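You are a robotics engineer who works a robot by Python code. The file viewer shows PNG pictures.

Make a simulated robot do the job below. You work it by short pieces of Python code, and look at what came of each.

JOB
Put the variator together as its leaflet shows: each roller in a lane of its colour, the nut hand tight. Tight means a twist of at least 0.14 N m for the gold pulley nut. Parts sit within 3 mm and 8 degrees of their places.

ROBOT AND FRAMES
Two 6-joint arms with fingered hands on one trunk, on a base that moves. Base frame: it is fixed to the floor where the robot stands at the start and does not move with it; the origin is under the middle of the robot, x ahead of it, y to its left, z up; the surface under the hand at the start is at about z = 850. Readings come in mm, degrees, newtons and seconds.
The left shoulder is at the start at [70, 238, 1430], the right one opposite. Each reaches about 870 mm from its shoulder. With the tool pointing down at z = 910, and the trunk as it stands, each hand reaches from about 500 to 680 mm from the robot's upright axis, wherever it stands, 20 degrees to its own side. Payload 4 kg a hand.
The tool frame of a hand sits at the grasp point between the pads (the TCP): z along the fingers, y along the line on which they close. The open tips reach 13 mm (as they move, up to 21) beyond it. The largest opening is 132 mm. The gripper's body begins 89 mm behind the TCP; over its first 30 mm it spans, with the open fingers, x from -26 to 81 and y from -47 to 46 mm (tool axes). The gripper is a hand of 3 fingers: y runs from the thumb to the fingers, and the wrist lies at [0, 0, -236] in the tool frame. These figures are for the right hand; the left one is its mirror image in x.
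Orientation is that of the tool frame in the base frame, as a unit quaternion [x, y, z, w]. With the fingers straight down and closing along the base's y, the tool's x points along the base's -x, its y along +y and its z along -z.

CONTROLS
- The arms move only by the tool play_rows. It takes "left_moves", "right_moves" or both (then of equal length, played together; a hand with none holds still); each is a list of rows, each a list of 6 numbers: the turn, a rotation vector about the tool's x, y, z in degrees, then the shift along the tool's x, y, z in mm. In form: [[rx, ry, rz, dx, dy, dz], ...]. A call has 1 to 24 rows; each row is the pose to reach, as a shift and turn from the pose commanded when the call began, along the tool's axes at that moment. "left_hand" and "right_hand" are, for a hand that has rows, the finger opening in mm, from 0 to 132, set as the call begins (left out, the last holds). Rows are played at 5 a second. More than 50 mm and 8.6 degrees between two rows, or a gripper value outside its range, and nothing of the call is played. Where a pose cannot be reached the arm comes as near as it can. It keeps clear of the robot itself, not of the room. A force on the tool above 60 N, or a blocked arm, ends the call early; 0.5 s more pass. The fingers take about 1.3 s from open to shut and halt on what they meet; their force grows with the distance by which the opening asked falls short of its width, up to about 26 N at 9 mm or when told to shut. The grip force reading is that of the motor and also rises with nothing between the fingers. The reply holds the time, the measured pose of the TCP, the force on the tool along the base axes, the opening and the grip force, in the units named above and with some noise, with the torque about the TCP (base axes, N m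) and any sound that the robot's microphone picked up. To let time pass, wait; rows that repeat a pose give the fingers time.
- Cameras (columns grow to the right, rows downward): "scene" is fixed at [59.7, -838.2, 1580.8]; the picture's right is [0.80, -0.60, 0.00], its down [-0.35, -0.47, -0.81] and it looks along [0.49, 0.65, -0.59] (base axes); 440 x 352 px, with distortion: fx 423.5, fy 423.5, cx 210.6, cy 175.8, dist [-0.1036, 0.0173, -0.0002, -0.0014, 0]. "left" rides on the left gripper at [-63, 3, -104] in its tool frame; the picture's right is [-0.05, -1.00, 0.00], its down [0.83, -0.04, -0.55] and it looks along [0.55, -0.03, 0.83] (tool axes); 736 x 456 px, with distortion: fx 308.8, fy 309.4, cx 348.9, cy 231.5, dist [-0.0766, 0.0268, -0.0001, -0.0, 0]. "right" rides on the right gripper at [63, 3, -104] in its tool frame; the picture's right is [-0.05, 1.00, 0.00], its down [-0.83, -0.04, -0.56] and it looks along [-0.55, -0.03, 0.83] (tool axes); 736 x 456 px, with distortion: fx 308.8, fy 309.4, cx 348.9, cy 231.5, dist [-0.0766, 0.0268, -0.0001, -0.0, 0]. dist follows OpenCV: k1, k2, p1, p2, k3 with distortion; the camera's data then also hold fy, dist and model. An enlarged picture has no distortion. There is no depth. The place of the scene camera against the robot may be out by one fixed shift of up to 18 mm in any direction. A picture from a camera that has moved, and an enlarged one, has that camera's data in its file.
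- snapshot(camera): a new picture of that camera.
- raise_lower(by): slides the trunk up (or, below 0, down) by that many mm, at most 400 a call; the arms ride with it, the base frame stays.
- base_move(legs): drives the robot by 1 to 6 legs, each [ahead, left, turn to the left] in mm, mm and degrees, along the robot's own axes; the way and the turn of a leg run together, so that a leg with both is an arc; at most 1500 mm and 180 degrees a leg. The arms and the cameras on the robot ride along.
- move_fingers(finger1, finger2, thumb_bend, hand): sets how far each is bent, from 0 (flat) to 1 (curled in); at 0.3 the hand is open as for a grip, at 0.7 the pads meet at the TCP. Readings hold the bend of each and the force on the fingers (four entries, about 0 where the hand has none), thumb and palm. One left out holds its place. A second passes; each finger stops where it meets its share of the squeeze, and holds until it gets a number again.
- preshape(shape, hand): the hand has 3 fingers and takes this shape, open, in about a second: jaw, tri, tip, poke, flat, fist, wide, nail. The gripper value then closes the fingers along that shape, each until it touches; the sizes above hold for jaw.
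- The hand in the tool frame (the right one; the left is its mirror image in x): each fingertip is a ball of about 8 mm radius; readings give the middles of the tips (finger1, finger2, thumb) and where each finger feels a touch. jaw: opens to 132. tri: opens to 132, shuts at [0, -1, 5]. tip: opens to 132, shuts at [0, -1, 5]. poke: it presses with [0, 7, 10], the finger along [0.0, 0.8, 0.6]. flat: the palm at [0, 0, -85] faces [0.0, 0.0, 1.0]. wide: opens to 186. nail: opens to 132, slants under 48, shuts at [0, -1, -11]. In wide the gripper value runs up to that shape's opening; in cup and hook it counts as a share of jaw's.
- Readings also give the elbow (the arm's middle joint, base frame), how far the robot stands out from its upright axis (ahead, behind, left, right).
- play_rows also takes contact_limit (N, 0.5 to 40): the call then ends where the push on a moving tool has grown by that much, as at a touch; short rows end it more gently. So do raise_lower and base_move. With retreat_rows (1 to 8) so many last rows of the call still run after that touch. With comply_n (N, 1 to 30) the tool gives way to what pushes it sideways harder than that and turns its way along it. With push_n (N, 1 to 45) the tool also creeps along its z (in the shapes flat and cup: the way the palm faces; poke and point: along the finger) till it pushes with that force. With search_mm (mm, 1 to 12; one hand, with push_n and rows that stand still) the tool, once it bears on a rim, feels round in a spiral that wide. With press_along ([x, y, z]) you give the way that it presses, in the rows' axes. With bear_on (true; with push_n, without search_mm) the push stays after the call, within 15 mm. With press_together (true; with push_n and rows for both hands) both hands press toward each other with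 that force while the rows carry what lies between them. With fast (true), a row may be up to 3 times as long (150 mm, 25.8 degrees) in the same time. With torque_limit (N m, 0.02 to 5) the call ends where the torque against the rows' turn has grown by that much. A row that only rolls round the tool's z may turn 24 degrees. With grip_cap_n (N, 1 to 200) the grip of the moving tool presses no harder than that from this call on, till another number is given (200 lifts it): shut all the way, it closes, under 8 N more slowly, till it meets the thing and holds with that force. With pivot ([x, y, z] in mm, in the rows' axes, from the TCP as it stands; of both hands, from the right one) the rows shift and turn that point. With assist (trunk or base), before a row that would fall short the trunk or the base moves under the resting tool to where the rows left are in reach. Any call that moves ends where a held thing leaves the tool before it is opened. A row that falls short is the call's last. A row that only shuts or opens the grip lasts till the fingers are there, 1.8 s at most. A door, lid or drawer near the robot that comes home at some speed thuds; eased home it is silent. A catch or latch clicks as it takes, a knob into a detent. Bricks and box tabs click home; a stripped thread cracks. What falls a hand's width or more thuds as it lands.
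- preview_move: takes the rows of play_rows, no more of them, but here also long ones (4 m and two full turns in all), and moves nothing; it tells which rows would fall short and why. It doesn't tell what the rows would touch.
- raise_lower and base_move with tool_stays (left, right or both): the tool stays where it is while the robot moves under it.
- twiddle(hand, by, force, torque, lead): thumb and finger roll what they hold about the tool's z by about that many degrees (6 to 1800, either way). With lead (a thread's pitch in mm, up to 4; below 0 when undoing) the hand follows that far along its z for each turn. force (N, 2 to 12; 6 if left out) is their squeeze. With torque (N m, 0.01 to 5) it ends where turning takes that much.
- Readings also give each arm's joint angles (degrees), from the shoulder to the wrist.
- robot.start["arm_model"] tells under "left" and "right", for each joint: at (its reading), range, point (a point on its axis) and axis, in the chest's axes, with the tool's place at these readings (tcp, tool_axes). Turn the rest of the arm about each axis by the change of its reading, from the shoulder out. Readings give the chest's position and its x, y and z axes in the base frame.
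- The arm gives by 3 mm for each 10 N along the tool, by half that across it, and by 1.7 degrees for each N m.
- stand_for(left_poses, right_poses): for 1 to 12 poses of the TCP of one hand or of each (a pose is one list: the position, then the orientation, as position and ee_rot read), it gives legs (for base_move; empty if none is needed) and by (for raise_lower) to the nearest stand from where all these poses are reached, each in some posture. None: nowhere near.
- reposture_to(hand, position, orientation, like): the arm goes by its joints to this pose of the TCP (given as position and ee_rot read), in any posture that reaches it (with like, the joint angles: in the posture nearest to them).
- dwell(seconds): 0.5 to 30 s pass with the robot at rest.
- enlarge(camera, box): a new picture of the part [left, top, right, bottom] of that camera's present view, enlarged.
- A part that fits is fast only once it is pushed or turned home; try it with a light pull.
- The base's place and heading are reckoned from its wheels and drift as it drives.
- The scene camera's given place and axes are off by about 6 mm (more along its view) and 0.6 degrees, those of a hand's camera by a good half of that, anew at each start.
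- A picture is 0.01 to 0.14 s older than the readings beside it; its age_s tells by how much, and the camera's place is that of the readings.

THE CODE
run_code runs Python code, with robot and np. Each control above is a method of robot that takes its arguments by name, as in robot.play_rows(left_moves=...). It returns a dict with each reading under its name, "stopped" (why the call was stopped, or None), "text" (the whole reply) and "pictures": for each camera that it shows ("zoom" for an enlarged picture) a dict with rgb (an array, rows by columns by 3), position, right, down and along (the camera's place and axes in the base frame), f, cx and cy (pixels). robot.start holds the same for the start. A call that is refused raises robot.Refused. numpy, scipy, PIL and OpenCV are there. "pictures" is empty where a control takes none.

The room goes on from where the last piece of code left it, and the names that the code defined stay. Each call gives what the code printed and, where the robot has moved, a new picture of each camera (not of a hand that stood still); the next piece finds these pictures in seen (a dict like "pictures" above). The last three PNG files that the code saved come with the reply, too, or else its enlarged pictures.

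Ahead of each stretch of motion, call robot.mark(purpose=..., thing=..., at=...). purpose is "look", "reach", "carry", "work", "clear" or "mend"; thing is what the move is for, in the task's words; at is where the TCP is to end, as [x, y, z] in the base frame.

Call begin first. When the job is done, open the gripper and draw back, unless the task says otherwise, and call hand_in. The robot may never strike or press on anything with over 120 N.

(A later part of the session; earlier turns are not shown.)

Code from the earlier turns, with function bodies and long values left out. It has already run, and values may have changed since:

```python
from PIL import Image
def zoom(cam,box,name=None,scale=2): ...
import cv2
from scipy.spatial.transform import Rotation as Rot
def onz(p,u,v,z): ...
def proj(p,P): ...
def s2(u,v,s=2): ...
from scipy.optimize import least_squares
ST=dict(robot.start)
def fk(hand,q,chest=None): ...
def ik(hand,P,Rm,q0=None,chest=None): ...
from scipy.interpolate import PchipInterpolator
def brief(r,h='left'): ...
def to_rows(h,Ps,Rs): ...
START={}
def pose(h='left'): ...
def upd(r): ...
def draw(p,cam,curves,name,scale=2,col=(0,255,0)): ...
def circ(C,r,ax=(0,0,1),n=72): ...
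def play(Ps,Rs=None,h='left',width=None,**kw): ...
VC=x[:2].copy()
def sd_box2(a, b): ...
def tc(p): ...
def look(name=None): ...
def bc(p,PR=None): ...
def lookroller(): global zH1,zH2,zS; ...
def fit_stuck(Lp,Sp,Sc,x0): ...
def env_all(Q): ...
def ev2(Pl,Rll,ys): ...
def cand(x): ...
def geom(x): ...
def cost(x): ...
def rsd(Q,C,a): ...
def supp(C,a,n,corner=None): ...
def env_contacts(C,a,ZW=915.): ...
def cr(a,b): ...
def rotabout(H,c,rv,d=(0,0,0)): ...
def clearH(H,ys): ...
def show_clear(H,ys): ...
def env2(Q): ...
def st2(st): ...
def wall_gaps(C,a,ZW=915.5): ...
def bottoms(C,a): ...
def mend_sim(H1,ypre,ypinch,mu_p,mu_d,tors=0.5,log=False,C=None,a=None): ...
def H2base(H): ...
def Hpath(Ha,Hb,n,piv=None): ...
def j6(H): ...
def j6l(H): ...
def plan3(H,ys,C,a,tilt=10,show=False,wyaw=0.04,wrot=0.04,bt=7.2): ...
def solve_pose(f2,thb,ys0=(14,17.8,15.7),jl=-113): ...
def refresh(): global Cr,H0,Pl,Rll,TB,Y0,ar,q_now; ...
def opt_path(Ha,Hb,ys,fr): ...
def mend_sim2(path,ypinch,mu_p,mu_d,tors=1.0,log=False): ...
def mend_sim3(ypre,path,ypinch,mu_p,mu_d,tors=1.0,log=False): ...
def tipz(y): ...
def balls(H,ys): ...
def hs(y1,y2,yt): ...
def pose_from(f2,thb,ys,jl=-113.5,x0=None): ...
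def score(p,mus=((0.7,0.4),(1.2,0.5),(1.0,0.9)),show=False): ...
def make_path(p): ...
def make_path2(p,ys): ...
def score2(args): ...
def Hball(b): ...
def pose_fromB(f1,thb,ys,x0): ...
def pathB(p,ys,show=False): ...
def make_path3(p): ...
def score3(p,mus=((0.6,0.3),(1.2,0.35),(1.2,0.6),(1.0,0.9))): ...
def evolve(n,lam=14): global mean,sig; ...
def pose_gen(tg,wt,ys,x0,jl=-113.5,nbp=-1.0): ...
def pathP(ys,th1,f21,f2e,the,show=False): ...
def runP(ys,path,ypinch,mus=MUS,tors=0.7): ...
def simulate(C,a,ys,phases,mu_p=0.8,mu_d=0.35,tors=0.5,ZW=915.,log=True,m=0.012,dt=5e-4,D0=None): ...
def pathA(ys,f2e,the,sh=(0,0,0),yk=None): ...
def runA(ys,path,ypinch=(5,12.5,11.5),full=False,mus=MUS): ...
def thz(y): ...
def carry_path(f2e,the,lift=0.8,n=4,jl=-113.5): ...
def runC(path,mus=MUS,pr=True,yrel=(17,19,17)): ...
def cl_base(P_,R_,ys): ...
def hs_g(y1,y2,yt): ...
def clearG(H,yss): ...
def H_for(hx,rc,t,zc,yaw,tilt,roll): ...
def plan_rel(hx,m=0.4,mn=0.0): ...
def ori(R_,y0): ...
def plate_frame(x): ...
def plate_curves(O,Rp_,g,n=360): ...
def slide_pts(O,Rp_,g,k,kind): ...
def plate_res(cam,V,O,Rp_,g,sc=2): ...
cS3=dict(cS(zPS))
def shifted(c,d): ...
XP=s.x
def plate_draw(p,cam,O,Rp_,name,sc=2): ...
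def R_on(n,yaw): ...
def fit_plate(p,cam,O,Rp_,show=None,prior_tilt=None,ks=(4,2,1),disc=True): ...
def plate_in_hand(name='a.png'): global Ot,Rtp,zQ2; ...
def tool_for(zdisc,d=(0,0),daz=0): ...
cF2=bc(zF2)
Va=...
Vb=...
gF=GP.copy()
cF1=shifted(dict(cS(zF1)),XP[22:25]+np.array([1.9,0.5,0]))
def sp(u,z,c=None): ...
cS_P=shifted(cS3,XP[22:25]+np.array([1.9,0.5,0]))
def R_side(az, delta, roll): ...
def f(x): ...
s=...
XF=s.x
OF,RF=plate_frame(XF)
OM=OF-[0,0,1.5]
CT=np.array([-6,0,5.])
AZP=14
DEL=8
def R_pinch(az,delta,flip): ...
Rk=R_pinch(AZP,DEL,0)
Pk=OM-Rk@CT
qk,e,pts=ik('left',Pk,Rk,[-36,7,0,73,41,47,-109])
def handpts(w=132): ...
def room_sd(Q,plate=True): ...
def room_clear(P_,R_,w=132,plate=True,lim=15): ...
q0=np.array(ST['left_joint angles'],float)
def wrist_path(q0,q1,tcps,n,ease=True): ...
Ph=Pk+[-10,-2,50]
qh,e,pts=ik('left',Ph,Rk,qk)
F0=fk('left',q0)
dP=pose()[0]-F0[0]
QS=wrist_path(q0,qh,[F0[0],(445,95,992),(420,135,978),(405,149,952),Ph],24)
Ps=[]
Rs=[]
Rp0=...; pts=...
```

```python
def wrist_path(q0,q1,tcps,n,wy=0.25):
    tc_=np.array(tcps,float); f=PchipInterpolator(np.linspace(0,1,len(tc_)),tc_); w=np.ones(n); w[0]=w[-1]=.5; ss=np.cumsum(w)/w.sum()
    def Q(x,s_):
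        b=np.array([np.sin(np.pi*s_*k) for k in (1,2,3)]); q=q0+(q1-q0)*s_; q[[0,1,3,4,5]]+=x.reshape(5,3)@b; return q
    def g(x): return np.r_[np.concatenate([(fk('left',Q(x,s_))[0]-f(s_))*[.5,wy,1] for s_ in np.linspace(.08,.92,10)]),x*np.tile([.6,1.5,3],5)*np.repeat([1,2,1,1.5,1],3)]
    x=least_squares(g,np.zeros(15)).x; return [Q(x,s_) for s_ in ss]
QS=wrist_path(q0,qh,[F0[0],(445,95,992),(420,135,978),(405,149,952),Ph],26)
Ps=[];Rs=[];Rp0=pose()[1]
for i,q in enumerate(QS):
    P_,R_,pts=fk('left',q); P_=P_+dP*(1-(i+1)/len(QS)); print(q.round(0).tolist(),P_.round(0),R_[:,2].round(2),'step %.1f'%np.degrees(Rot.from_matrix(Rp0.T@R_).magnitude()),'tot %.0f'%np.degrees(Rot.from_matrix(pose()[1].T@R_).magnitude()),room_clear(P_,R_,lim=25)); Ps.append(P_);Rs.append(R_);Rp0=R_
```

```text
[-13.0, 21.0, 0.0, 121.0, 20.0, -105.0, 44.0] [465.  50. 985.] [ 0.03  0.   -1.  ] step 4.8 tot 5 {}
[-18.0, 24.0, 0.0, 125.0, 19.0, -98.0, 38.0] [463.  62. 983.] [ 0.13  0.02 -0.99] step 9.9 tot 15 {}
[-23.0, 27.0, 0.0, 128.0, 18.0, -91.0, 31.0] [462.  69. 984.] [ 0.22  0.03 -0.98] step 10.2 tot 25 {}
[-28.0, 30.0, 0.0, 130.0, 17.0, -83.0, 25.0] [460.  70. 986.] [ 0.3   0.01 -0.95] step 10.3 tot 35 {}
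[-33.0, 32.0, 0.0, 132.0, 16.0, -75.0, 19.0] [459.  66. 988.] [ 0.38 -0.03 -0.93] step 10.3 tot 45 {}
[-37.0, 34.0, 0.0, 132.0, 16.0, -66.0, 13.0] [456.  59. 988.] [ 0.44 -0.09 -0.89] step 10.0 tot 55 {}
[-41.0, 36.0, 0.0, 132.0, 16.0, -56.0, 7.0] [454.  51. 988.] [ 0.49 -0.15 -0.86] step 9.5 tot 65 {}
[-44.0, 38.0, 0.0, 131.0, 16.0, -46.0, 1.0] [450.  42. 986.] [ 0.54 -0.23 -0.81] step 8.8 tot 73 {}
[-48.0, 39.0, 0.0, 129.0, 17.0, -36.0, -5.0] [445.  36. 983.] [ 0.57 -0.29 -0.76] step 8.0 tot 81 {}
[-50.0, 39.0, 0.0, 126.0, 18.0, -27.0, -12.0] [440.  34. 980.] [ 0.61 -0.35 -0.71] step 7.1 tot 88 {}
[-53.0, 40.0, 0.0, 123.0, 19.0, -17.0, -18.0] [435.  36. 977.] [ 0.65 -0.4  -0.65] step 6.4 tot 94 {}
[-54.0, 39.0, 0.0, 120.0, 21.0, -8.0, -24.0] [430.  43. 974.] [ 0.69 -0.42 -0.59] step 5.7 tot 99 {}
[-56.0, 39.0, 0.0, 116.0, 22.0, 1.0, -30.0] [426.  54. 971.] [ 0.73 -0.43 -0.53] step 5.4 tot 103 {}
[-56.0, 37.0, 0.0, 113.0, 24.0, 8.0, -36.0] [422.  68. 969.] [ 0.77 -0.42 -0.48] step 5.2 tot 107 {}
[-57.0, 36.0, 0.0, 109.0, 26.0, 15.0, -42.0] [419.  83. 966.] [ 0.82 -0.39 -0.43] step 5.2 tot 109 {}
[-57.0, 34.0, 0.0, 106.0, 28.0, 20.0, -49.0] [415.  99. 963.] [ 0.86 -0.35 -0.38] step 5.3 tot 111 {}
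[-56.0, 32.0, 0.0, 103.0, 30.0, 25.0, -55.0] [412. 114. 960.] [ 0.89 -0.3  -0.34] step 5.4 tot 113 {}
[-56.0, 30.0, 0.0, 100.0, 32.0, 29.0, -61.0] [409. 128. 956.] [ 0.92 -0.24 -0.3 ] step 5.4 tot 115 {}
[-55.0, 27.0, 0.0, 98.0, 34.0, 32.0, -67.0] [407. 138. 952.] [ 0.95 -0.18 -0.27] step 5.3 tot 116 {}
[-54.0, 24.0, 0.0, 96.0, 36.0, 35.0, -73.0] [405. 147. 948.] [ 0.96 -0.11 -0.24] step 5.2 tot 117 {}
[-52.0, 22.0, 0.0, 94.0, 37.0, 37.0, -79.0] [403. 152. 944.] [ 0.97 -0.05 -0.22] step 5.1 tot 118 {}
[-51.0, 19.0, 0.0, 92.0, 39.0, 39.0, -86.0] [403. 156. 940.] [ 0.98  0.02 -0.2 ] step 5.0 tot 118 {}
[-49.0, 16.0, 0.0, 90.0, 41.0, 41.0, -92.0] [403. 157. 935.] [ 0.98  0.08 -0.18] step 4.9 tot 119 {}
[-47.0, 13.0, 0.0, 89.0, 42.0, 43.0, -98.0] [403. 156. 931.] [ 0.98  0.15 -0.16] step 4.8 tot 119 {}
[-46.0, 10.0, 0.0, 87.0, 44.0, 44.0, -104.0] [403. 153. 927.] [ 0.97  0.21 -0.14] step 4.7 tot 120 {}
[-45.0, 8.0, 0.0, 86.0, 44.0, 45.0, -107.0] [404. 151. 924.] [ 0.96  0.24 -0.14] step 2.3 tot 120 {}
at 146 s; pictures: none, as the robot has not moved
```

```python
QD=[q0]+wrist_path(q0,qh,[F0[0],(447,70,998),(425,75,988),(405,135,958),Ph],200,wy=0.15)
FD=[fk('left',q) for q in QD]; st_=np.r_[0,np.cumsum([max(np.degrees(Rot.from_matrix(FD[i][1].T@FD[i+1][1]).magnitude())/8,np.linalg.norm(FD[i][0]-FD[i+1][0])/22,np.abs(QD[i]-QD[i+1]).max()/9) for i in range(len(QD)-1)])]
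QD=np.array(QD); s0=np.interp(0,QD[:,5],st_); print(st_[-1],s0)
n1=int(np.ceil(s0+0.0)); n2=24-n1
w1_=np.r_[0.5,np.ones(n1-1)]; a1=np.cumsum(w1_)/(w1_.sum()+0.5)*s0; w2_=np.r_[0.5,np.ones(n2-2),0.5]; a2=s0+np.cumsum(w2_)/w2_.sum()*(st_[-1]-s0)
QS=np.array([[np.interp(v,st_,QD[:,j]) for j in range(7)] for v in np.r_[a1,a2]])
Ps=[];Rs=[];Rp0=pose()[1]; dR=pose()[1]@F0[1].T
for i,q in enumerate(QS):
    P_,R_,pts=fk('left',q); P_=P_+dP*(1-(i+1)/len(QS)); print(q.round(0).tolist(),P_.round(0),R_[:,2].round(2),'step %.1f'%np.degrees(Rot.from_matrix(Rp0.T@R_).magnitude()),room_clear(P_,R_,lim=30),pts[3].round(0)); Ps.append(P_);Rs.append(R_);Rp0=R_
print(np.degrees(Rot.from_matrix(dR).as_rotvec()))
print(robot.preview_move(left_moves=to_rows('left',Ps,Rs))['text'])
```

```text
22.06077907351733 14.51177523783557
[-12.0, 20.0, 0.0, 121.0, 21.0, -106.0, 44.0] [465.  44. 986.] [ 0.02 -0.01 -1.  ] step 3.9 {} [ 167.  152. 1157.]
[-15.0, 21.0, 0.0, 124.0, 20.0, -101.0, 39.0] [464.  45. 986.] [ 0.09 -0.02 -1.  ] step 7.7 {} [ 151.  162. 1162.]
[-19.0, 22.0, 0.0, 126.0, 20.0, -96.0, 33.0] [462.  44. 987.] [ 0.16 -0.03 -0.99] step 7.7 {} [ 136.  172. 1168.]
[-22.0, 24.0, 0.0, 129.0, 19.0, -91.0, 28.0] [460.  41. 989.] [ 0.22 -0.05 -0.97] step 7.7 {} [ 121.  181. 1175.]
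[-26.0, 25.0, 0.0, 131.0, 19.0, -85.0, 22.0] [458.  36. 991.] [ 0.28 -0.08 -0.96] step 7.7 {} [ 107.  189. 1183.]
[-29.0, 26.0, 0.0, 132.0, 19.0, -79.0, 17.0] [456.  30. 993.] [ 0.33 -0.12 -0.94] step 7.7 {} [  93.  197. 1191.]
[-33.0, 26.0, 0.0, 133.0, 19.0, -72.0, 11.0] [453.  22. 995.] [ 0.39 -0.16 -0.91] step 7.7 {} [  79.  204. 1200.]
[-36.0, 27.0, 0.0, 134.0, 19.0, -65.0, 5.0] [450.  14. 995.] [ 0.44 -0.21 -0.87] step 7.7 {'drum': 27} [  65.  210. 1210.]
[-40.0, 27.0, 0.0, 133.0, 20.0, -57.0, -1.0] [446.   5. 995.] [ 0.49 -0.26 -0.83] step 7.7 {'drum': 21} [  51.  215. 1221.]
[-43.0, 28.0, 0.0, 133.0, 21.0, -48.0, -8.0] [442.  -1. 994.] [ 0.53 -0.31 -0.78] step 7.2 {'drum': 16} [  38.  219. 1231.]
[-46.0, 28.0, 0.0, 131.0, 22.0, -39.0, -14.0] [438.  -5. 992.] [ 0.58 -0.36 -0.73] step 6.4 {'drum': 13} [  26.  221. 1240.]
[-49.0, 27.0, 0.0, 129.0, 23.0, -30.0, -20.0] [433.  -5. 990.] [ 0.62 -0.39 -0.68] step 5.9 {'drum': 11} [  16.  222. 1248.]
[-51.0, 27.0, 0.0, 126.0, 24.0, -22.0, -27.0] [429.  -2. 986.] [ 0.67 -0.4  -0.63] step 5.6 {'drum': 13} [   6.  221. 1256.]
[-53.0, 26.0, 0.0, 123.0, 26.0, -13.0, -34.0] [424.   7. 983.] [ 0.72 -0.4  -0.57] step 5.6 {'drum': 17} [  -3.  219. 1262.]
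[-55.0, 25.0, 0.0, 120.0, 28.0, -4.0, -41.0] [420.  20. 978.] [ 0.77 -0.38 -0.51] step 6.0 {'drum': 28} [ -11.  215. 1266.]
[-56.0, 24.0, 0.0, 116.0, 30.0, 4.0, -49.0] [415.  37. 972.] [ 0.83 -0.33 -0.45] step 6.7 {} [ -19.  209. 1268.]
[-56.0, 22.0, 0.0, 112.0, 32.0, 12.0, -57.0] [411.  57. 967.] [ 0.87 -0.27 -0.4 ] step 6.9 {} [ -24.  202. 1267.]
[-56.0, 20.0, 0.0, 108.0, 34.0, 18.0, -64.0] [408.  77. 961.] [ 0.91 -0.2  -0.35] step 7.1 {} [ -27.  193. 1264.]
[-55.0, 18.0, 0.0, 104.0, 36.0, 24.0, -72.0] [406.  96. 955.] [ 0.94 -0.13 -0.31] step 7.5 {} [ -28.  183. 1257.]
[-53.0, 16.0, 0.0, 100.0, 38.0, 30.0, -80.0] [405. 113. 948.] [ 0.96 -0.04 -0.27] step 7.5 {'drum': 27} [ -28.  171. 1249.]
[-51.0, 14.0, 0.0, 96.0, 40.0, 34.0, -88.0] [404. 127. 942.] [ 0.97  0.04 -0.23] step 7.5 {'drum': 21} [ -25.  159. 1239.]
[-49.0, 12.0, 0.0, 92.0, 42.0, 39.0, -95.0] [404. 139. 935.] [ 0.97  0.12 -0.19] step 7.5 {'drum': 22} [ -20.  146. 1228.]
[-46.0, 10.0, 0.0, 88.0, 44.0, 43.0, -103.0] [404. 147. 928.] [ 0.97  0.2  -0.15] step 7.5 {'drum': 28} [ -14.  132. 1217.]
[-45.0, 8.0, 0.0, 86.0, 44.0, 45.0, -107.0] [404. 151. 924.] [ 0.96  0.24 -0.14] step 3.8 {'table': 27} [ -10.  124. 1211.]
[-0.11  0.12 -0.02]
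every row is in reach
left fingertips at the last pose, as now bent (base frame): [[408.0, 146.0, 914.0], [411.0, 149.0, 937.0], [405.0, 156.0, 925.0]]
at 146 s; pictures: scene
```

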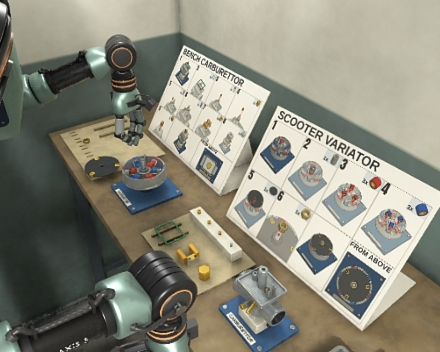

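```python
QD=[q0]+wrist_path(q0,qh,[F0[0],(447,70,1016),(425,75,1012),(405,135,972),Ph],200,wy=0.15)
FD=[fk('left',q) for q in QD]; st_=np.r_[0,np.cumsum([max(np.degrees(Rot.from_matrix(FD[i][1].T@FD[i+1][1]).magnitude())/8,np.linalg.norm(FD[i][0]-FD[i+1][0])/22,np.abs(QD[i]-QD[i+1]).max()/9) for i in range(len(QD)-1)])]
QD=np.array(QD); s0=np.interp(0,QD[:,5],st_); print(st_[-1],s0)
n1=int(np.ceil(s0+0.0)); n2=24-n1
w1_=np.r_[0.5,np.ones(n1-1)]; a1=np.cumsum(w1_)/(w1_.sum()+0.5)*s0; w2_=np.r_[0.5,np.ones(n2-2),0.5]; a2=s0+np.cumsum(w2_)/w2_.sum()*(st_[-1]-s0)
QS=np.array([[np.interp(v,st_,QD[:,j]) for j in range(7)] for v in np.r_[a1,a2]])
Ps=[];Rs=[];Rp0=pose()[1]; cl_=[]; stp=[]
for i,q in enumerate(QS):
    P_,R_,pts=fk('left',q); P_=P_+dP*(1-(i+1)/len(QS)); stp.append(np.degrees(Rot.from_matrix(Rp0.T@R_).magnitude())); cl_.append(min(room_clear(P_,R_,lim=999).values())); Ps.append(P_);Rs.append(R_);Rp0=R_
print(np.round(stp,1),cl_,QS[:,0].min(),QS[:,3].max(),QS[:,5].round(0))
tx=robot.preview_move(left_moves=to_rows('left',Ps,Rs))['text'].split('\n')[0]; print(tx)
if 'short' not in tx and min(cl_)>=22 and max(stp)<8.5:
    robot.mark(purpose='mend',thing='ramp plate',at=Pk.tolist())
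    r=play(Ps,Rs,width=132); print(ST['left_fingertips'],ST['left_bend'],ST['chest position'])
    zz=zoom('scene',[30,100,170,212],'a.png',2)
```

```text
22.96554102387279 14.876741819678214
[4.  7.9 7.9 7.9 7.9 7.9 7.9 7.9 7.9 7.2 6.4 5.8 5.5 5.5 5.9 6.7 6.8 6.9 7.3 7.9 8.1 8.1 8.1 4. ] [37, 38, 40, 42, 43, 42, 39, 34, 28, 21, 15, 10, 6, 7, 14, 31, 52, 50, 47, 40, 27, 22, 28, 27] -57.3900213400962 136.7682402504758 [-106. -102.  -97.  -92.  -87.  -81.  -74.  -67.  -58.  -49.  -40.  -31.  -22.  -13.   -4.    4.   12.   19.   24.   30.   35.   39.   43.   45.]
every row is in reach
at 146 s; pictures: scene
```

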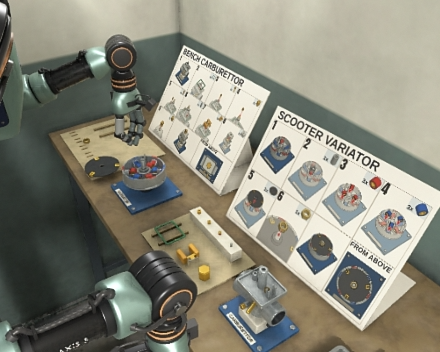

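```python
def minclear(P_,R_,w=132):
    S_=handpts(w); Q=S_[:,:3]@R_.T+P_; D=np.min([v-S_[:,3] for v in room_sd(Q).values()],0); return D.min(),int(D.argmin())
print([(Ps[i].round(0).tolist(),minclear(Ps[i],Rs[i])) for i in (10,12,14)])
def joint_path(q0,q1,n,cl=35,w=132,ends=None):
    ss=np.linspace(0,1,n+1)
    def Q(x,s_):
        b=np.array([np.sin(np.pi*s_*k) for k in (1,2,3)]); q=q0+(q1-q0)*s_; q[[0,1,3,4,5,6]]+=x.reshape(6,3)@b; return q
    c0=minclear(*fk('left',q0)[:2],w)[0]; c1=minclear(*fk('left',q1)[:2],w)[0]
    def g(x):
        sg=np.linspace(0,1,21); qs=np.array([Q(x,s_) for s_ in sg]); F=[fk('left',q) for q in qs]; Pq=np.array([f_[0] for f_ in F])
        need=np.minimum(cl,np.minimum(c0+sg*100,c1+(1-sg)*100)); c=np.array([minclear(f_[0],f_[1],w)[0] for f_ in F])
        rot=[np.degrees(Rot.from_matrix(F[i][1].T@F[i+1][1]).magnitude()) for i in range(20)]
        return np.r_[np.minimum(c-need,0)*2,np.diff(Pq,axis=0).ravel()*0.5,np.array(rot)*0.8,np.diff(qs,axis=0).ravel()*0.7,np.minimum(qs[:,0]+62,0)*3,np.maximum(qs[:,3]-138,0)*3]
    x0=np.zeros((6,3)); x0[0,0]=-22; x0[1,0]=15; x0[2,0]=22
    x=least_squares(g,x0.ravel(),max_nfev=40).x; return np.array([Q(x,s_) for s_ in ss])
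QD=joint_path(q0,qh,200)
FD=[fk('left',q) for q in QD]; st_=np.r_[0,np.cumsum([max(np.degrees(Rot.from_matrix(FD[i][1].T@FD[i+1][1]).magnitude())/8,np.linalg.norm(FD[i][0]-FD[i+1][0])/22,np.abs(QD[i]-QD[i+1]).max()/9) for i in range(len(QD)-1)])]
s0=np.interp(0,QD[:,5],st_); print(st_[-1],s0)
n1=int(np.round(s0/st_[-1]*23+0.3)); n2=24-n1
w1_=np.r_[0.5,np.ones(n1-1)]; a1=np.cumsum(w1_)/(w1_.sum()+0.5)*s0; w2_=np.r_[0.5,np.ones(n2-2),0.5]; a2=s0+np.cumsum(w2_)/w2_.sum()*(st_[-1]-s0)
QS=np.array([[np.interp(v,st_,QD[:,j]) for j in range(7)] for v in np.r_[a1,a2]])
Ps=[];Rs=[];Rp0=pose()[1]; cl_=[]; stp=[]
for i,q in enumerate(QS):
    P_,R_,pts=fk('left',q); P_=P_+dP*(1-(i+1)/len(QS)); stp.append(np.degrees(Rot.from_matrix(Rp0.T@R_).magnitude())); cl_.append(minclear(P_,R_)[0]); Ps.append(P_);Rs.append(R_);Rp0=R_; print(q.round(0).tolist(),P_.round(0),round(stp[-1],1),round(cl_[-1]))
tx=robot.preview_move(left_moves=to_rows('left',Ps,Rs))['text'].split('\n')[0]; print(tx)
```

```text
[([438.0, -17.0, 1014.0], (np.float64(15.28741102755369), 12)), ([429.0, -15.0, 1010.0], (np.float64(6.479976296911552), 12)), ([420.0, 6.0, 1001.0], (np.float64(14.30437298402842), 12))]
21.963649169953953 14.121797045188913
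[-12.0, 20.0, 0.0, 121.0, 21.0, -106.0, 44.0] [465.  45. 984.] 3.8 34
[-16.0, 22.0, 0.0, 123.0, 22.0, -100.0, 39.0] [463.  48. 979.] 7.5 32
[-19.0, 25.0, 0.0, 124.0, 23.0, -94.0, 34.0] [462.  50. 976.] 7.5 32
[-23.0, 27.0, 0.0, 125.0, 23.0, -88.0, 29.0] [461.  52. 974.] 7.5 35
[-26.0, 30.0, 0.0, 126.0, 24.0, -81.0, 24.0] [461.  53. 973.] 7.5 37
[-29.0, 32.0, 0.0, 127.0, 25.0, -75.0, 19.0] [462.  55. 972.] 7.5 41
[-32.0, 35.0, 0.0, 127.0, 25.0, -68.0, 14.0] [463.  57. 971.] 7.5 44
[-35.0, 38.0, 0.0, 127.0, 26.0, -61.0, 9.0] [464.  58. 969.] 7.5 47
[-38.0, 40.0, 0.0, 126.0, 26.0, -54.0, 4.0] [466.  60. 968.] 7.5 50
[-40.0, 43.0, 0.0, 125.0, 27.0, -46.0, -1.0] [467.  61. 967.] 7.5 46
[-43.0, 45.0, 0.0, 123.0, 27.0, -38.0, -7.0] [466.  63. 966.] 7.5 42
[-45.0, 47.0, 0.0, 121.0, 28.0, -30.0, -13.0] [465.  65. 965.] 7.5 38
[-48.0, 48.0, 0.0, 119.0, 29.0, -21.0, -20.0] [462.  68. 964.] 7.2 36
[-50.0, 49.0, 0.0, 117.0, 30.0, -13.0, -27.0] [458.  73. 963.] 6.8 34
[-52.0, 48.0, 0.0, 114.0, 31.0, -4.0, -35.0] [452.  81. 962.] 6.6 33
[-54.0, 45.0, 0.0, 111.0, 33.0, 4.0, -43.0] [445.  91. 961.] 6.6 33
[-55.0, 42.0, 0.0, 108.0, 35.0, 11.0, -52.0] [437. 104. 959.] 6.7 34
[-55.0, 37.0, 0.0, 105.0, 36.0, 18.0, -61.0] [429. 117. 956.] 7.1 36
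[-55.0, 32.0, 0.0, 102.0, 38.0, 24.0, -70.0] [422. 131. 952.] 7.6 36
[-54.0, 27.0, 0.0, 99.0, 40.0, 29.0, -78.0] [416. 142. 947.] 7.8 35
[-52.0, 21.0, 0.0, 95.0, 41.0, 34.0, -86.0] [411. 150. 942.] 7.8 34
[-49.0, 16.0, 0.0, 92.0, 43.0, 38.0, -95.0] [408. 154. 935.] 7.8 34
[-46.0, 11.0, 0.0, 88.0, 44.0, 43.0, -103.0] [405. 153. 928.] 7.8 31
[-45.0, 8.0, 0.0, 86.0, 44.0, 45.0, -107.0] [404. 151. 924.] 3.9 27
left hand would fall short: row 16, 17, 18, 19, 20, 21 (row 16: the arm can't take that pose from this posture; short by 10.0 mm and 5.0 degrees; another posture of the arm reaches the last pose; with assist the robot looks for a place from which the rows are in reach)
at 146 s; pictures: scene
```

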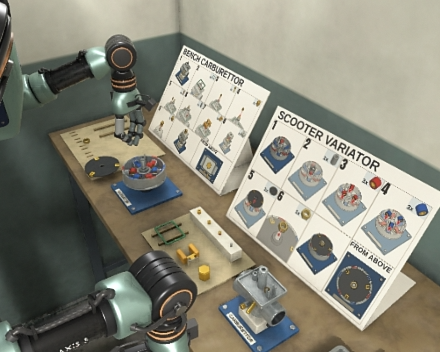

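```python
QD=[q0]+wrist_path(q0,qh,[F0[0],(447,70,995),(425,75,986),(405,135,960),Ph],200,wy=0.15)
FD=[fk('left',q) for q in QD]; st_=np.r_[0,np.cumsum([max(np.degrees(Rot.from_matrix(FD[i][1].T@FD[i+1][1]).magnitude())/8,np.linalg.norm(FD[i][0]-FD[i+1][0])/22,np.abs(QD[i]-QD[i+1]).max()/9) for i in range(len(QD)-1)])]
QD=np.array(QD); s0=np.interp(0,QD[:,5],st_); n1=int(np.ceil(s0)); n2=24-n1
w1_=np.r_[0.5,np.ones(n1-1)]; a1=np.cumsum(w1_)/(w1_.sum()+0.5)*s0; w2_=np.r_[0.5,np.ones(n2-2),0.5]; a2=s0+np.cumsum(w2_)/w2_.sum()*(st_[-1]-s0)
QS=np.array([[np.interp(v,st_,QD[:,j]) for j in range(7)] for v in np.r_[a1,a2]])
Ps=[];Rs=[];Rp0=pose()[1]; cl_=[]; stp=[]; K=18
for i,q in enumerate(QS):
    P_,R_,pts=fk('left',q); P_=P_+dP*(1-(i+1)/len(QS)); stp.append(np.degrees(Rot.from_matrix(Rp0.T@R_).magnitude())); cl_.append(round(minclear(P_,R_,20 if i<K-1 else 132)[0])); Ps.append(P_);Rs.append(R_);Rp0=R_
print(np.round(stp,1),cl_,QS[:,5].round(0))
tx=robot.preview_move(left_moves=to_rows('left',Ps,Rs))['text'].split('\n')[0]; print(tx)
if 'short' not in tx and min(cl_)>=20 and max(stp)<8.5:
    robot.mark(purpose='mend',thing='ramp plate',at=Pk.tolist())
    r=play(Ps[:K],Rs[:K],width=20)
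    if r['stopped'] is None and ST['left_joint angles'][5]>0 and np.linalg.norm(pose()[0]-Ps[K-1])<10:
        START['left']=(Ps[K-1],Rs[K-1]); r=play(Ps[K:],Rs[K:],width=132)
    print(ST['left_fingertips'],ST['left_bend'],ST['chest position'])
    zz=zoom('scene',[30,100,170,212],'a.png',2)
```

```text
[3.9 7.7 7.7 7.7 7.7 7.7 7.7 7.7 7.7 7.1 6.4 5.9 5.7 5.7 6.  6.7 7.2 7.3 7.6 7.6 7.6 7.6 7.6 3.8] [32, 30, 30, 30, 31, 31, 31, 31, 30, 28, 25, 22, 19, 16, 13, 17, 26, 36, 36, 30, 23, 23, 28, 27] [-106. -101.  -96.  -90.  -85.  -79.  -72.  -64.  -56.  -47.  -39.  -30.  -22.  -13.   -4.    4.   12.   19.   25.   30.   35.   39.   43.   45.]
left hand would fall short: row 16 (row 16: the arm can't take that pose from this posture; short by 12.0 mm and 4.0 degrees; another posture of the arm reaches the last pose; with assist the robot looks for a place from which the rows are in reach)
at 146 s; pictures: scene
```

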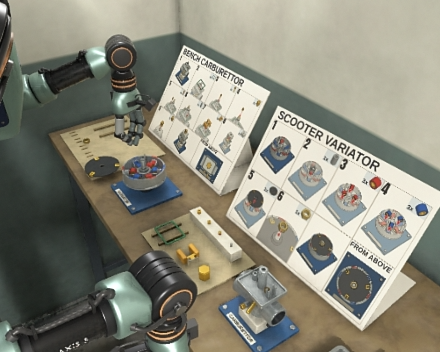

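```python
def rows_fk(QS,q0):
    P0,R0_,_=fk('left',q0); return [list(map(float,np.r_[np.degrees(Rot.from_matrix(R0_.T@R_).as_rotvec()),R0_.T@(P_-P0)])) for P_,R_,_ in (fk('left',q) for q in QS)]
def resample(QD,n=24):
    QD=np.array(QD); FD=[fk('left',q) for q in QD]; st_=np.r_[0,np.cumsum([max(np.degrees(Rot.from_matrix(FD[i][1].T@FD[i+1][1]).magnitude())/8,np.linalg.norm(FD[i][0]-FD[i+1][0])/22,np.abs(QD[i]-QD[i+1]).max()/9) for i in range(len(QD)-1)])]
    sg=np.sign(QD[-1,5]-QD[0,5]); s0=np.interp(0,sg*QD[:,5],st_); n1=int(np.round(s0/st_[-1]*(n-1)+0.2)); n2=n-n1
    w1_=np.r_[0.5,np.ones(n1-1)]; a1=np.cumsum(w1_)/(w1_.sum()+0.5)*s0; w2_=np.r_[0.5,np.ones(n2-2),0.5]; a2=s0+np.cumsum(w2_)/w2_.sum()*(st_[-1]-s0)
    return np.array([[np.interp(v,st_,QD[:,j]) for j in range(7)] for v in np.r_[a1,a2]]),n1
CAND=[]
for mid,wy in (([(447,70,1005),(425,75,1005),(405,135,970)],0.15),([(450,60,1005),(440,50,1005),(410,125,975)],0.1),([(455,50,1000),(450,30,1005),(415,110,980)],0.15),([(447,70,1016),(425,75,1012),(405,135,972)],0.15)):
    QD=[q0]+wrist_path(q0,qh,[F0[0]]+mid+[Ph],120,wy=wy); QS,n1=resample(QD); K=n1+4
    cl_=[round(minclear(*fk('left',q)[:2],20 if i<K-1 else 132)[0]) for i,q in enumerate(QS)]; rows=rows_fk(QS,q0)
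    Rr=[np.eye(3)]+[Rot.from_rotvec(np.radians(r_[:3])).as_matrix() for r_ in rows]; stp=max(np.degrees(Rot.from_matrix(Rr[i].T@Rr[i+1]).magnitude()) for i in range(24))
    tx=robot.preview_move(left_moves=rows)['text'].split('\n')[0]; print(n1,QS[n1-1].round(0),cl_,round(stp,1),tx[:110]); CAND.append((QS,K,tx,min(cl_),stp))
```

```text
15 [-56.  24.   0. 123.  27.  -4. -39.] [36, 35, 36, 38, 39, 41, 42, 40, 39, 38, 39, 40, 39, 36, 32, 29, 33, 38, 46, 40, 28, 23, 28, 27] 8.1 every row is in reach
15 [-54.  18.   0. 122.  31.  -4. -46.] [36, 36, 33, 33, 35, 35, 35, 36, 37, 38, 38, 36, 34, 33, 30, 25, 26, 32, 46, 36, 21, 16, 25, 27] 7.8 every row is in reach
15 [-52.  21.   0. 121.  29.  -4. -42.] [35, 34, 34, 34, 34, 33, 31, 29, 28, 28, 28, 27, 27, 27, 31, 31, 30, 39, 53, 44, 28, 19, 26, 27] 7.8 every row is in reach
15 [-56.  24.   0. 124.  27.  -4. -40.] [37, 39, 41, 45, 48, 50, 49, 48, 47, 47, 47, 46, 46, 42, 37, 32, 34, 39, 48, 41, 28, 22, 28, 27] 8.1 every row is in reach
at 146 s; pictures: scene
```

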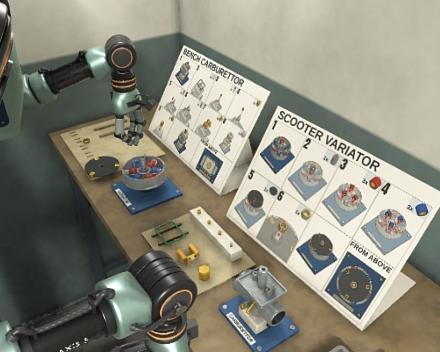

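```python
QS,K,_,_,_=CAND[0]; K=18
robot.mark(purpose='mend',thing='ramp plate',at=Pk.tolist())
r=upd(robot.play_rows(left_moves=rows_fk(QS[:K],q0),left_hand=20)); brief(r); print(QS[K-1].round(0),fk('left',QS[K-1])[0])
if r['stopped'] is None and ST['left_joint angles'][5]>0 and np.linalg.norm(pose()[0]-fk('left',QS[K-1])[0])<12:
    r=upd(robot.play_rows(left_moves=rows_fk(QS[K:],QS[K-1]),left_hand=132)); brief(r)
print(ST['left_fingertips'],ST['left_bend'],ST['chest position'])
zz=zoom('scene',[30,100,170,212],'a.png',2)
```

```text
t 150.8 stop None P [410.3  69.2 976.2] yaw -175.2 z [0.918, -0.22, -0.329] F [-0.5, 0.7, 0.2] T [-0.02, -0.03, 0.0] w 19.7 gf 0.1 q [-56.6, 20.2, 0.0, 110.4, 33.5, 18.8, -61.5]
  > left joints allow a turn about the tool's z of: [110.0, -230.0]
[-57.  20.   0. 111.  34.  19. -62.] [408.2   67.51 977.79]
t 152.5 stop None P [406.7 150.7 922.4] yaw -165.2 z [0.961, 0.238, -0.141] F [-0.3, 0.7, -0.1] T [0.0, 0.01, 0.02] w 131.0 gf 0.0 q [-44.5, 8.6, 0.0, 86.4, 44.5, 45.0, -107.1]
  > left joints allow a turn about the tool's z of: [60.0, -280.0]
[[-12.7, 73.1, 4.8], [13.0, 73.8, 4.9], [-0.1, -75.2, 3.6]] [0.3, 0.3, 0.31] [64.6, -180.9, 1457.0]
at 152 s; pictures: scene, left, a.png
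```

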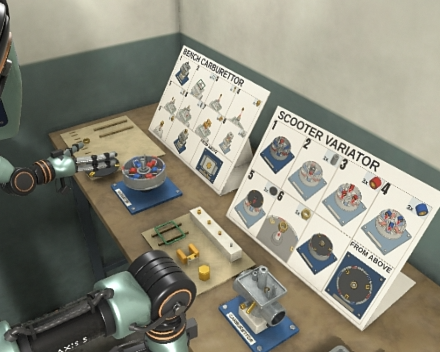

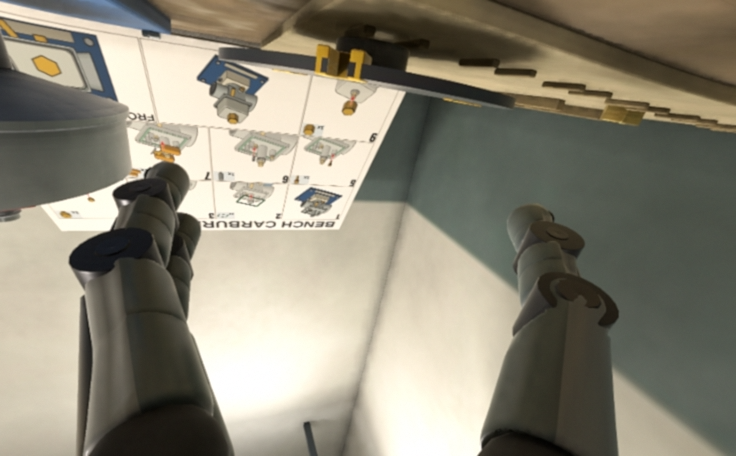

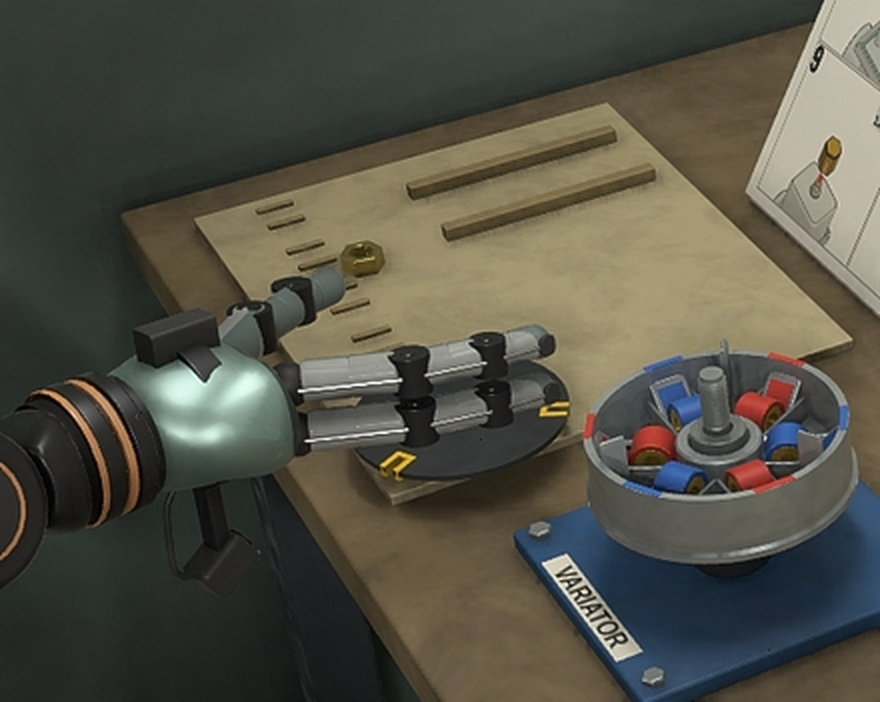

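```python
look(); zE1=zoom('left',[205,0,530,160]); cE1=bc(zE1); zE2=zoom('left',[290,10,430,100],'b.png',2); cE2=bc(zE2)
Image.fromarray(zE1['rgb']).resize((1472,908),Image.LANCZOS).save('a.png')
draw(zE1,cE1,[circ(OF,51,RF[:,2],180),circ(OF-[0,0,3],51,RF[:,2],180),circ(OF-[0,0,13],13,RF[:,2],60)],'c.png'); print(pose()[0],cE1['position'])
```

```text
[406.43 150.89 922.74] [298.39 111.67 873.95]
at 152 s; pictures: b.png, a.png, c.png
```

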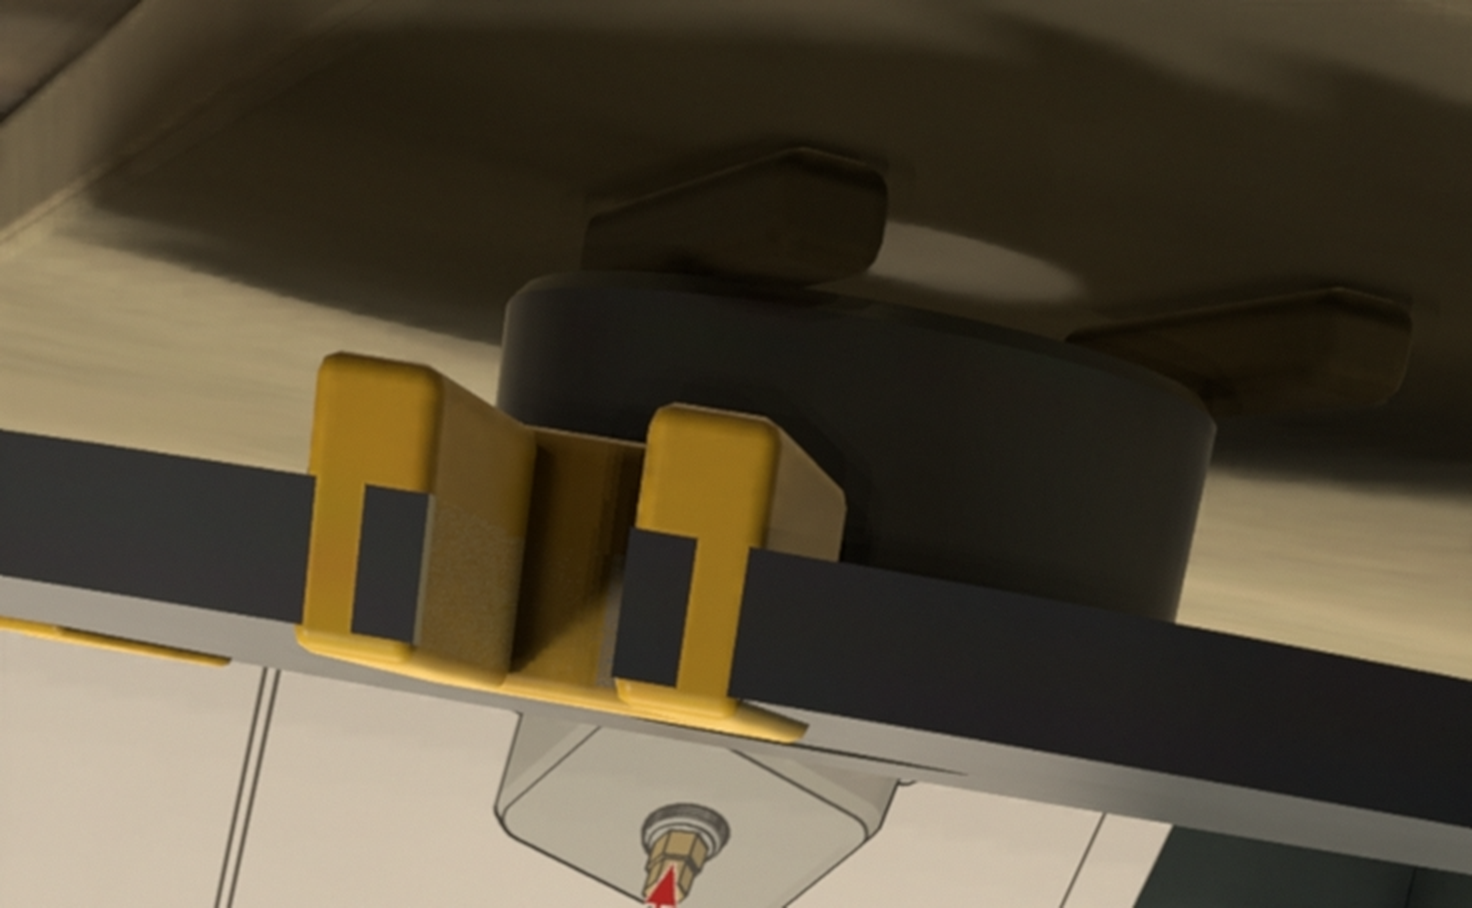

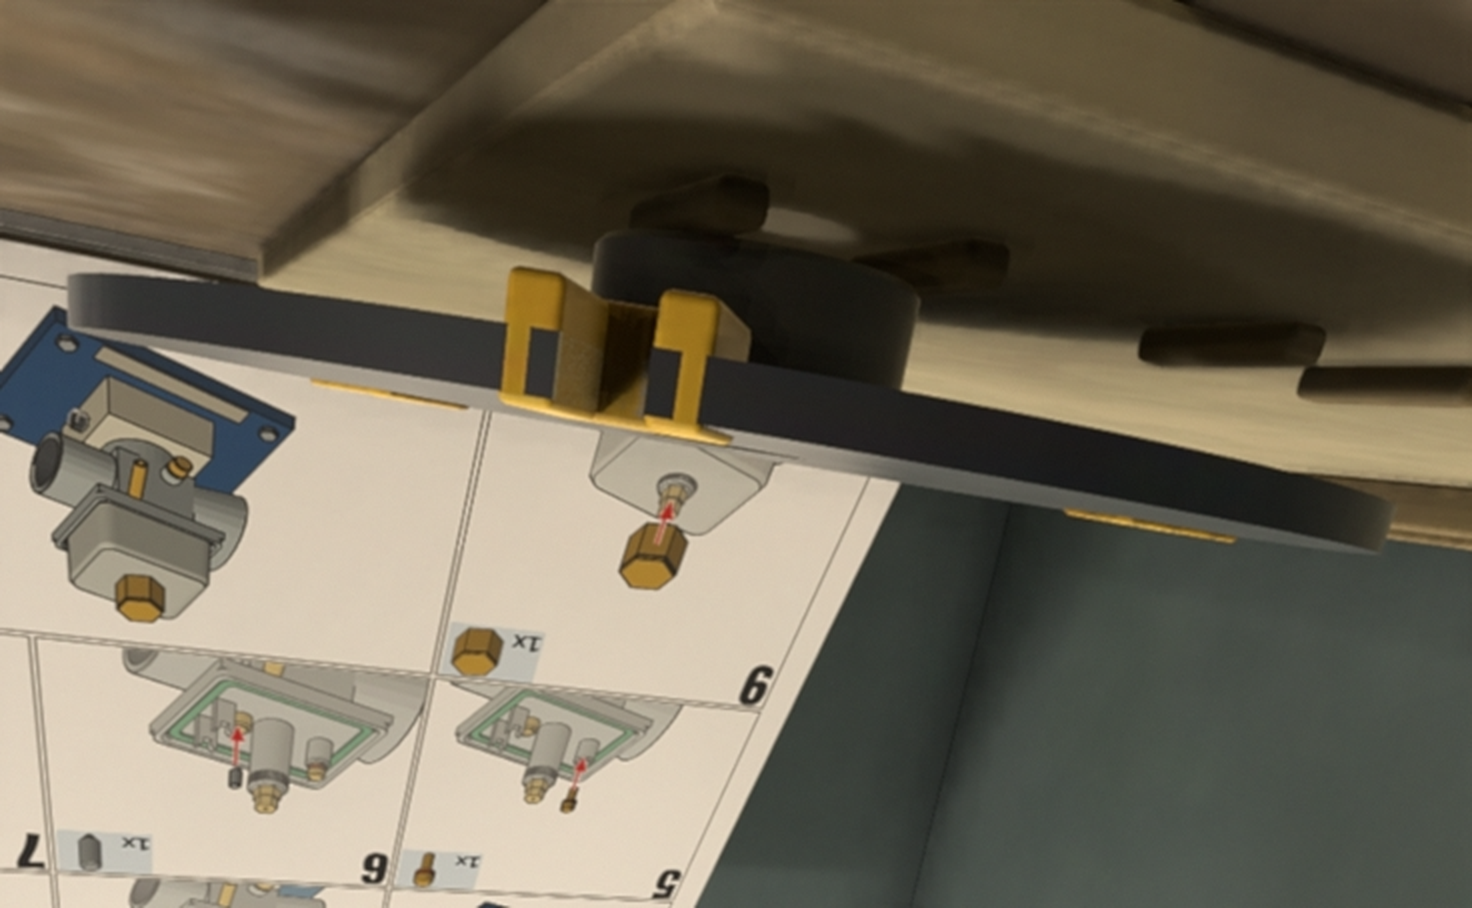

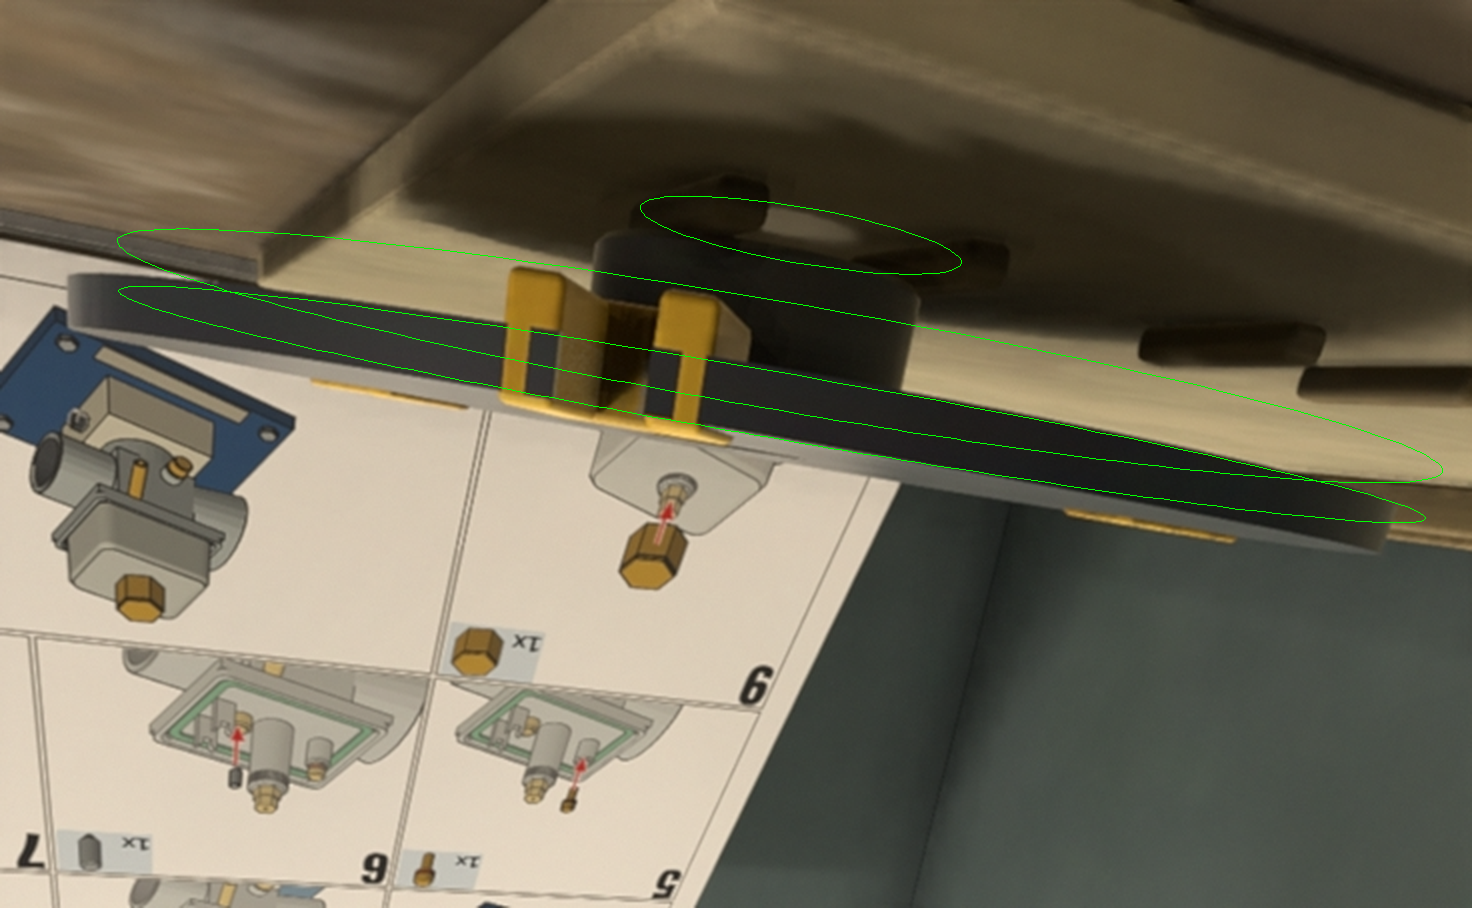

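```python
lo=[(75,274),(180,277),(300,291),(500,322),(750,362),(900,390),(1100,431),(1280,472),(1385,502)]
hi=[(75,326),(180,336),(300,356),(498,391),(720,430),(900,466),(1100,500),(1280,535),(1378,550)]
def hulld(cam,pts3,us,sc=2):
    Hh=cv2.convexHull(proj(cam,np.vstack(pts3)).astype(np.float32)); return [cv2.pointPolygonTest(Hh,tuple(map(float,s2(*u))),True) for u in us]
def f(x):
    O_,R_=plate_frame(x); n=R_[:,2]; T=x[6]; c_hi=circ(O_,50.95,n,720); c_lo=circ(O_-n*T,50.95,n,720); k=cE1['f']/110
    r=hulld(cE1,[c_lo],lo)+hulld(cE1,[c_hi],hi)+hulld(cE1,[c_lo,c_hi],[(68,300),(1390,525),(400,393),(1000,501)])*2+hulld(cE1,[circ(O_-n*T,13,n,200),circ(O_-n*(T+9.4),13,n,200)],[(594,270),(917,320)])
    Rk_=R_@Rot.from_euler('z',240,degrees=True).as_matrix(); uv=proj(cE2,[O_+Rk_@[50.5,t,-T-1.2] for t in (5.17,2.38,-2.38,-5.17)]); tg=np.array([s2(*u) for u in ((313,415),(437,435),(644,470),(772,488))]); 
    return np.r_[np.array(r)/k/0.1,(np.sort(uv[:,0])-tg[:,0])/(cE2['f']/75)/0.1,x[3:5]/1,(T-3)/0.2]
s=least_squares(f,np.r_[418,150,872,0,0,-34,3],loss='soft_l1',jac=lambda x:np.array([(f(x+0.02*np.eye(7)[i])-f(x-0.02*np.eye(7)[i]))/0.04 for i in range(7)]).T,max_nfev=40); print(s.x,np.round(s.fun,1))
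OF,RF=plate_frame(s.x); TH_=s.x[6]; OM=OF-RF[:,2]*TH_/2
draw(zE1,cE1,[circ(OF,51,RF[:,2],180),circ(OF-RF[:,2]*TH_,51,RF[:,2],180),circ(OF-RF[:,2]*13,13,RF[:,2],60)],'a.png')
# fingertips as the camera sees them
zT=zoom('left',[100,130,600,300]); ft=np.array(ST['left_fingertips']); ct=tc(zT)
draw(zT,ct,[circ(p_,r_,(p_-ct['position'])/np.linalg.norm(p_-ct['position']),60) for p_,r_ in zip(np.array([[-12,74,5.],[12,74,5],[0,-75,4]]),(7.7,7.7,8.6))],'b.png')
```

```text
[417.01 150.06 872.     0.24   0.22 -34.34   3.06] [ 2.5  0.4 -0.2  0.8 -1.2 -0.9 -0.   0.3 -0.5  0.8 -2.5 -1.7 -0.1  0.2  3.2  0.7  0.7 -5.2 -0.2  0.4  0.6 -0.5 -0.2  0.4  0.6 -0.5 -0.4 -1.3  1.2  0.1 -0.
 -1.4  0.2  0.2  0.3]
at 152 s; pictures: a.png, b.png
```

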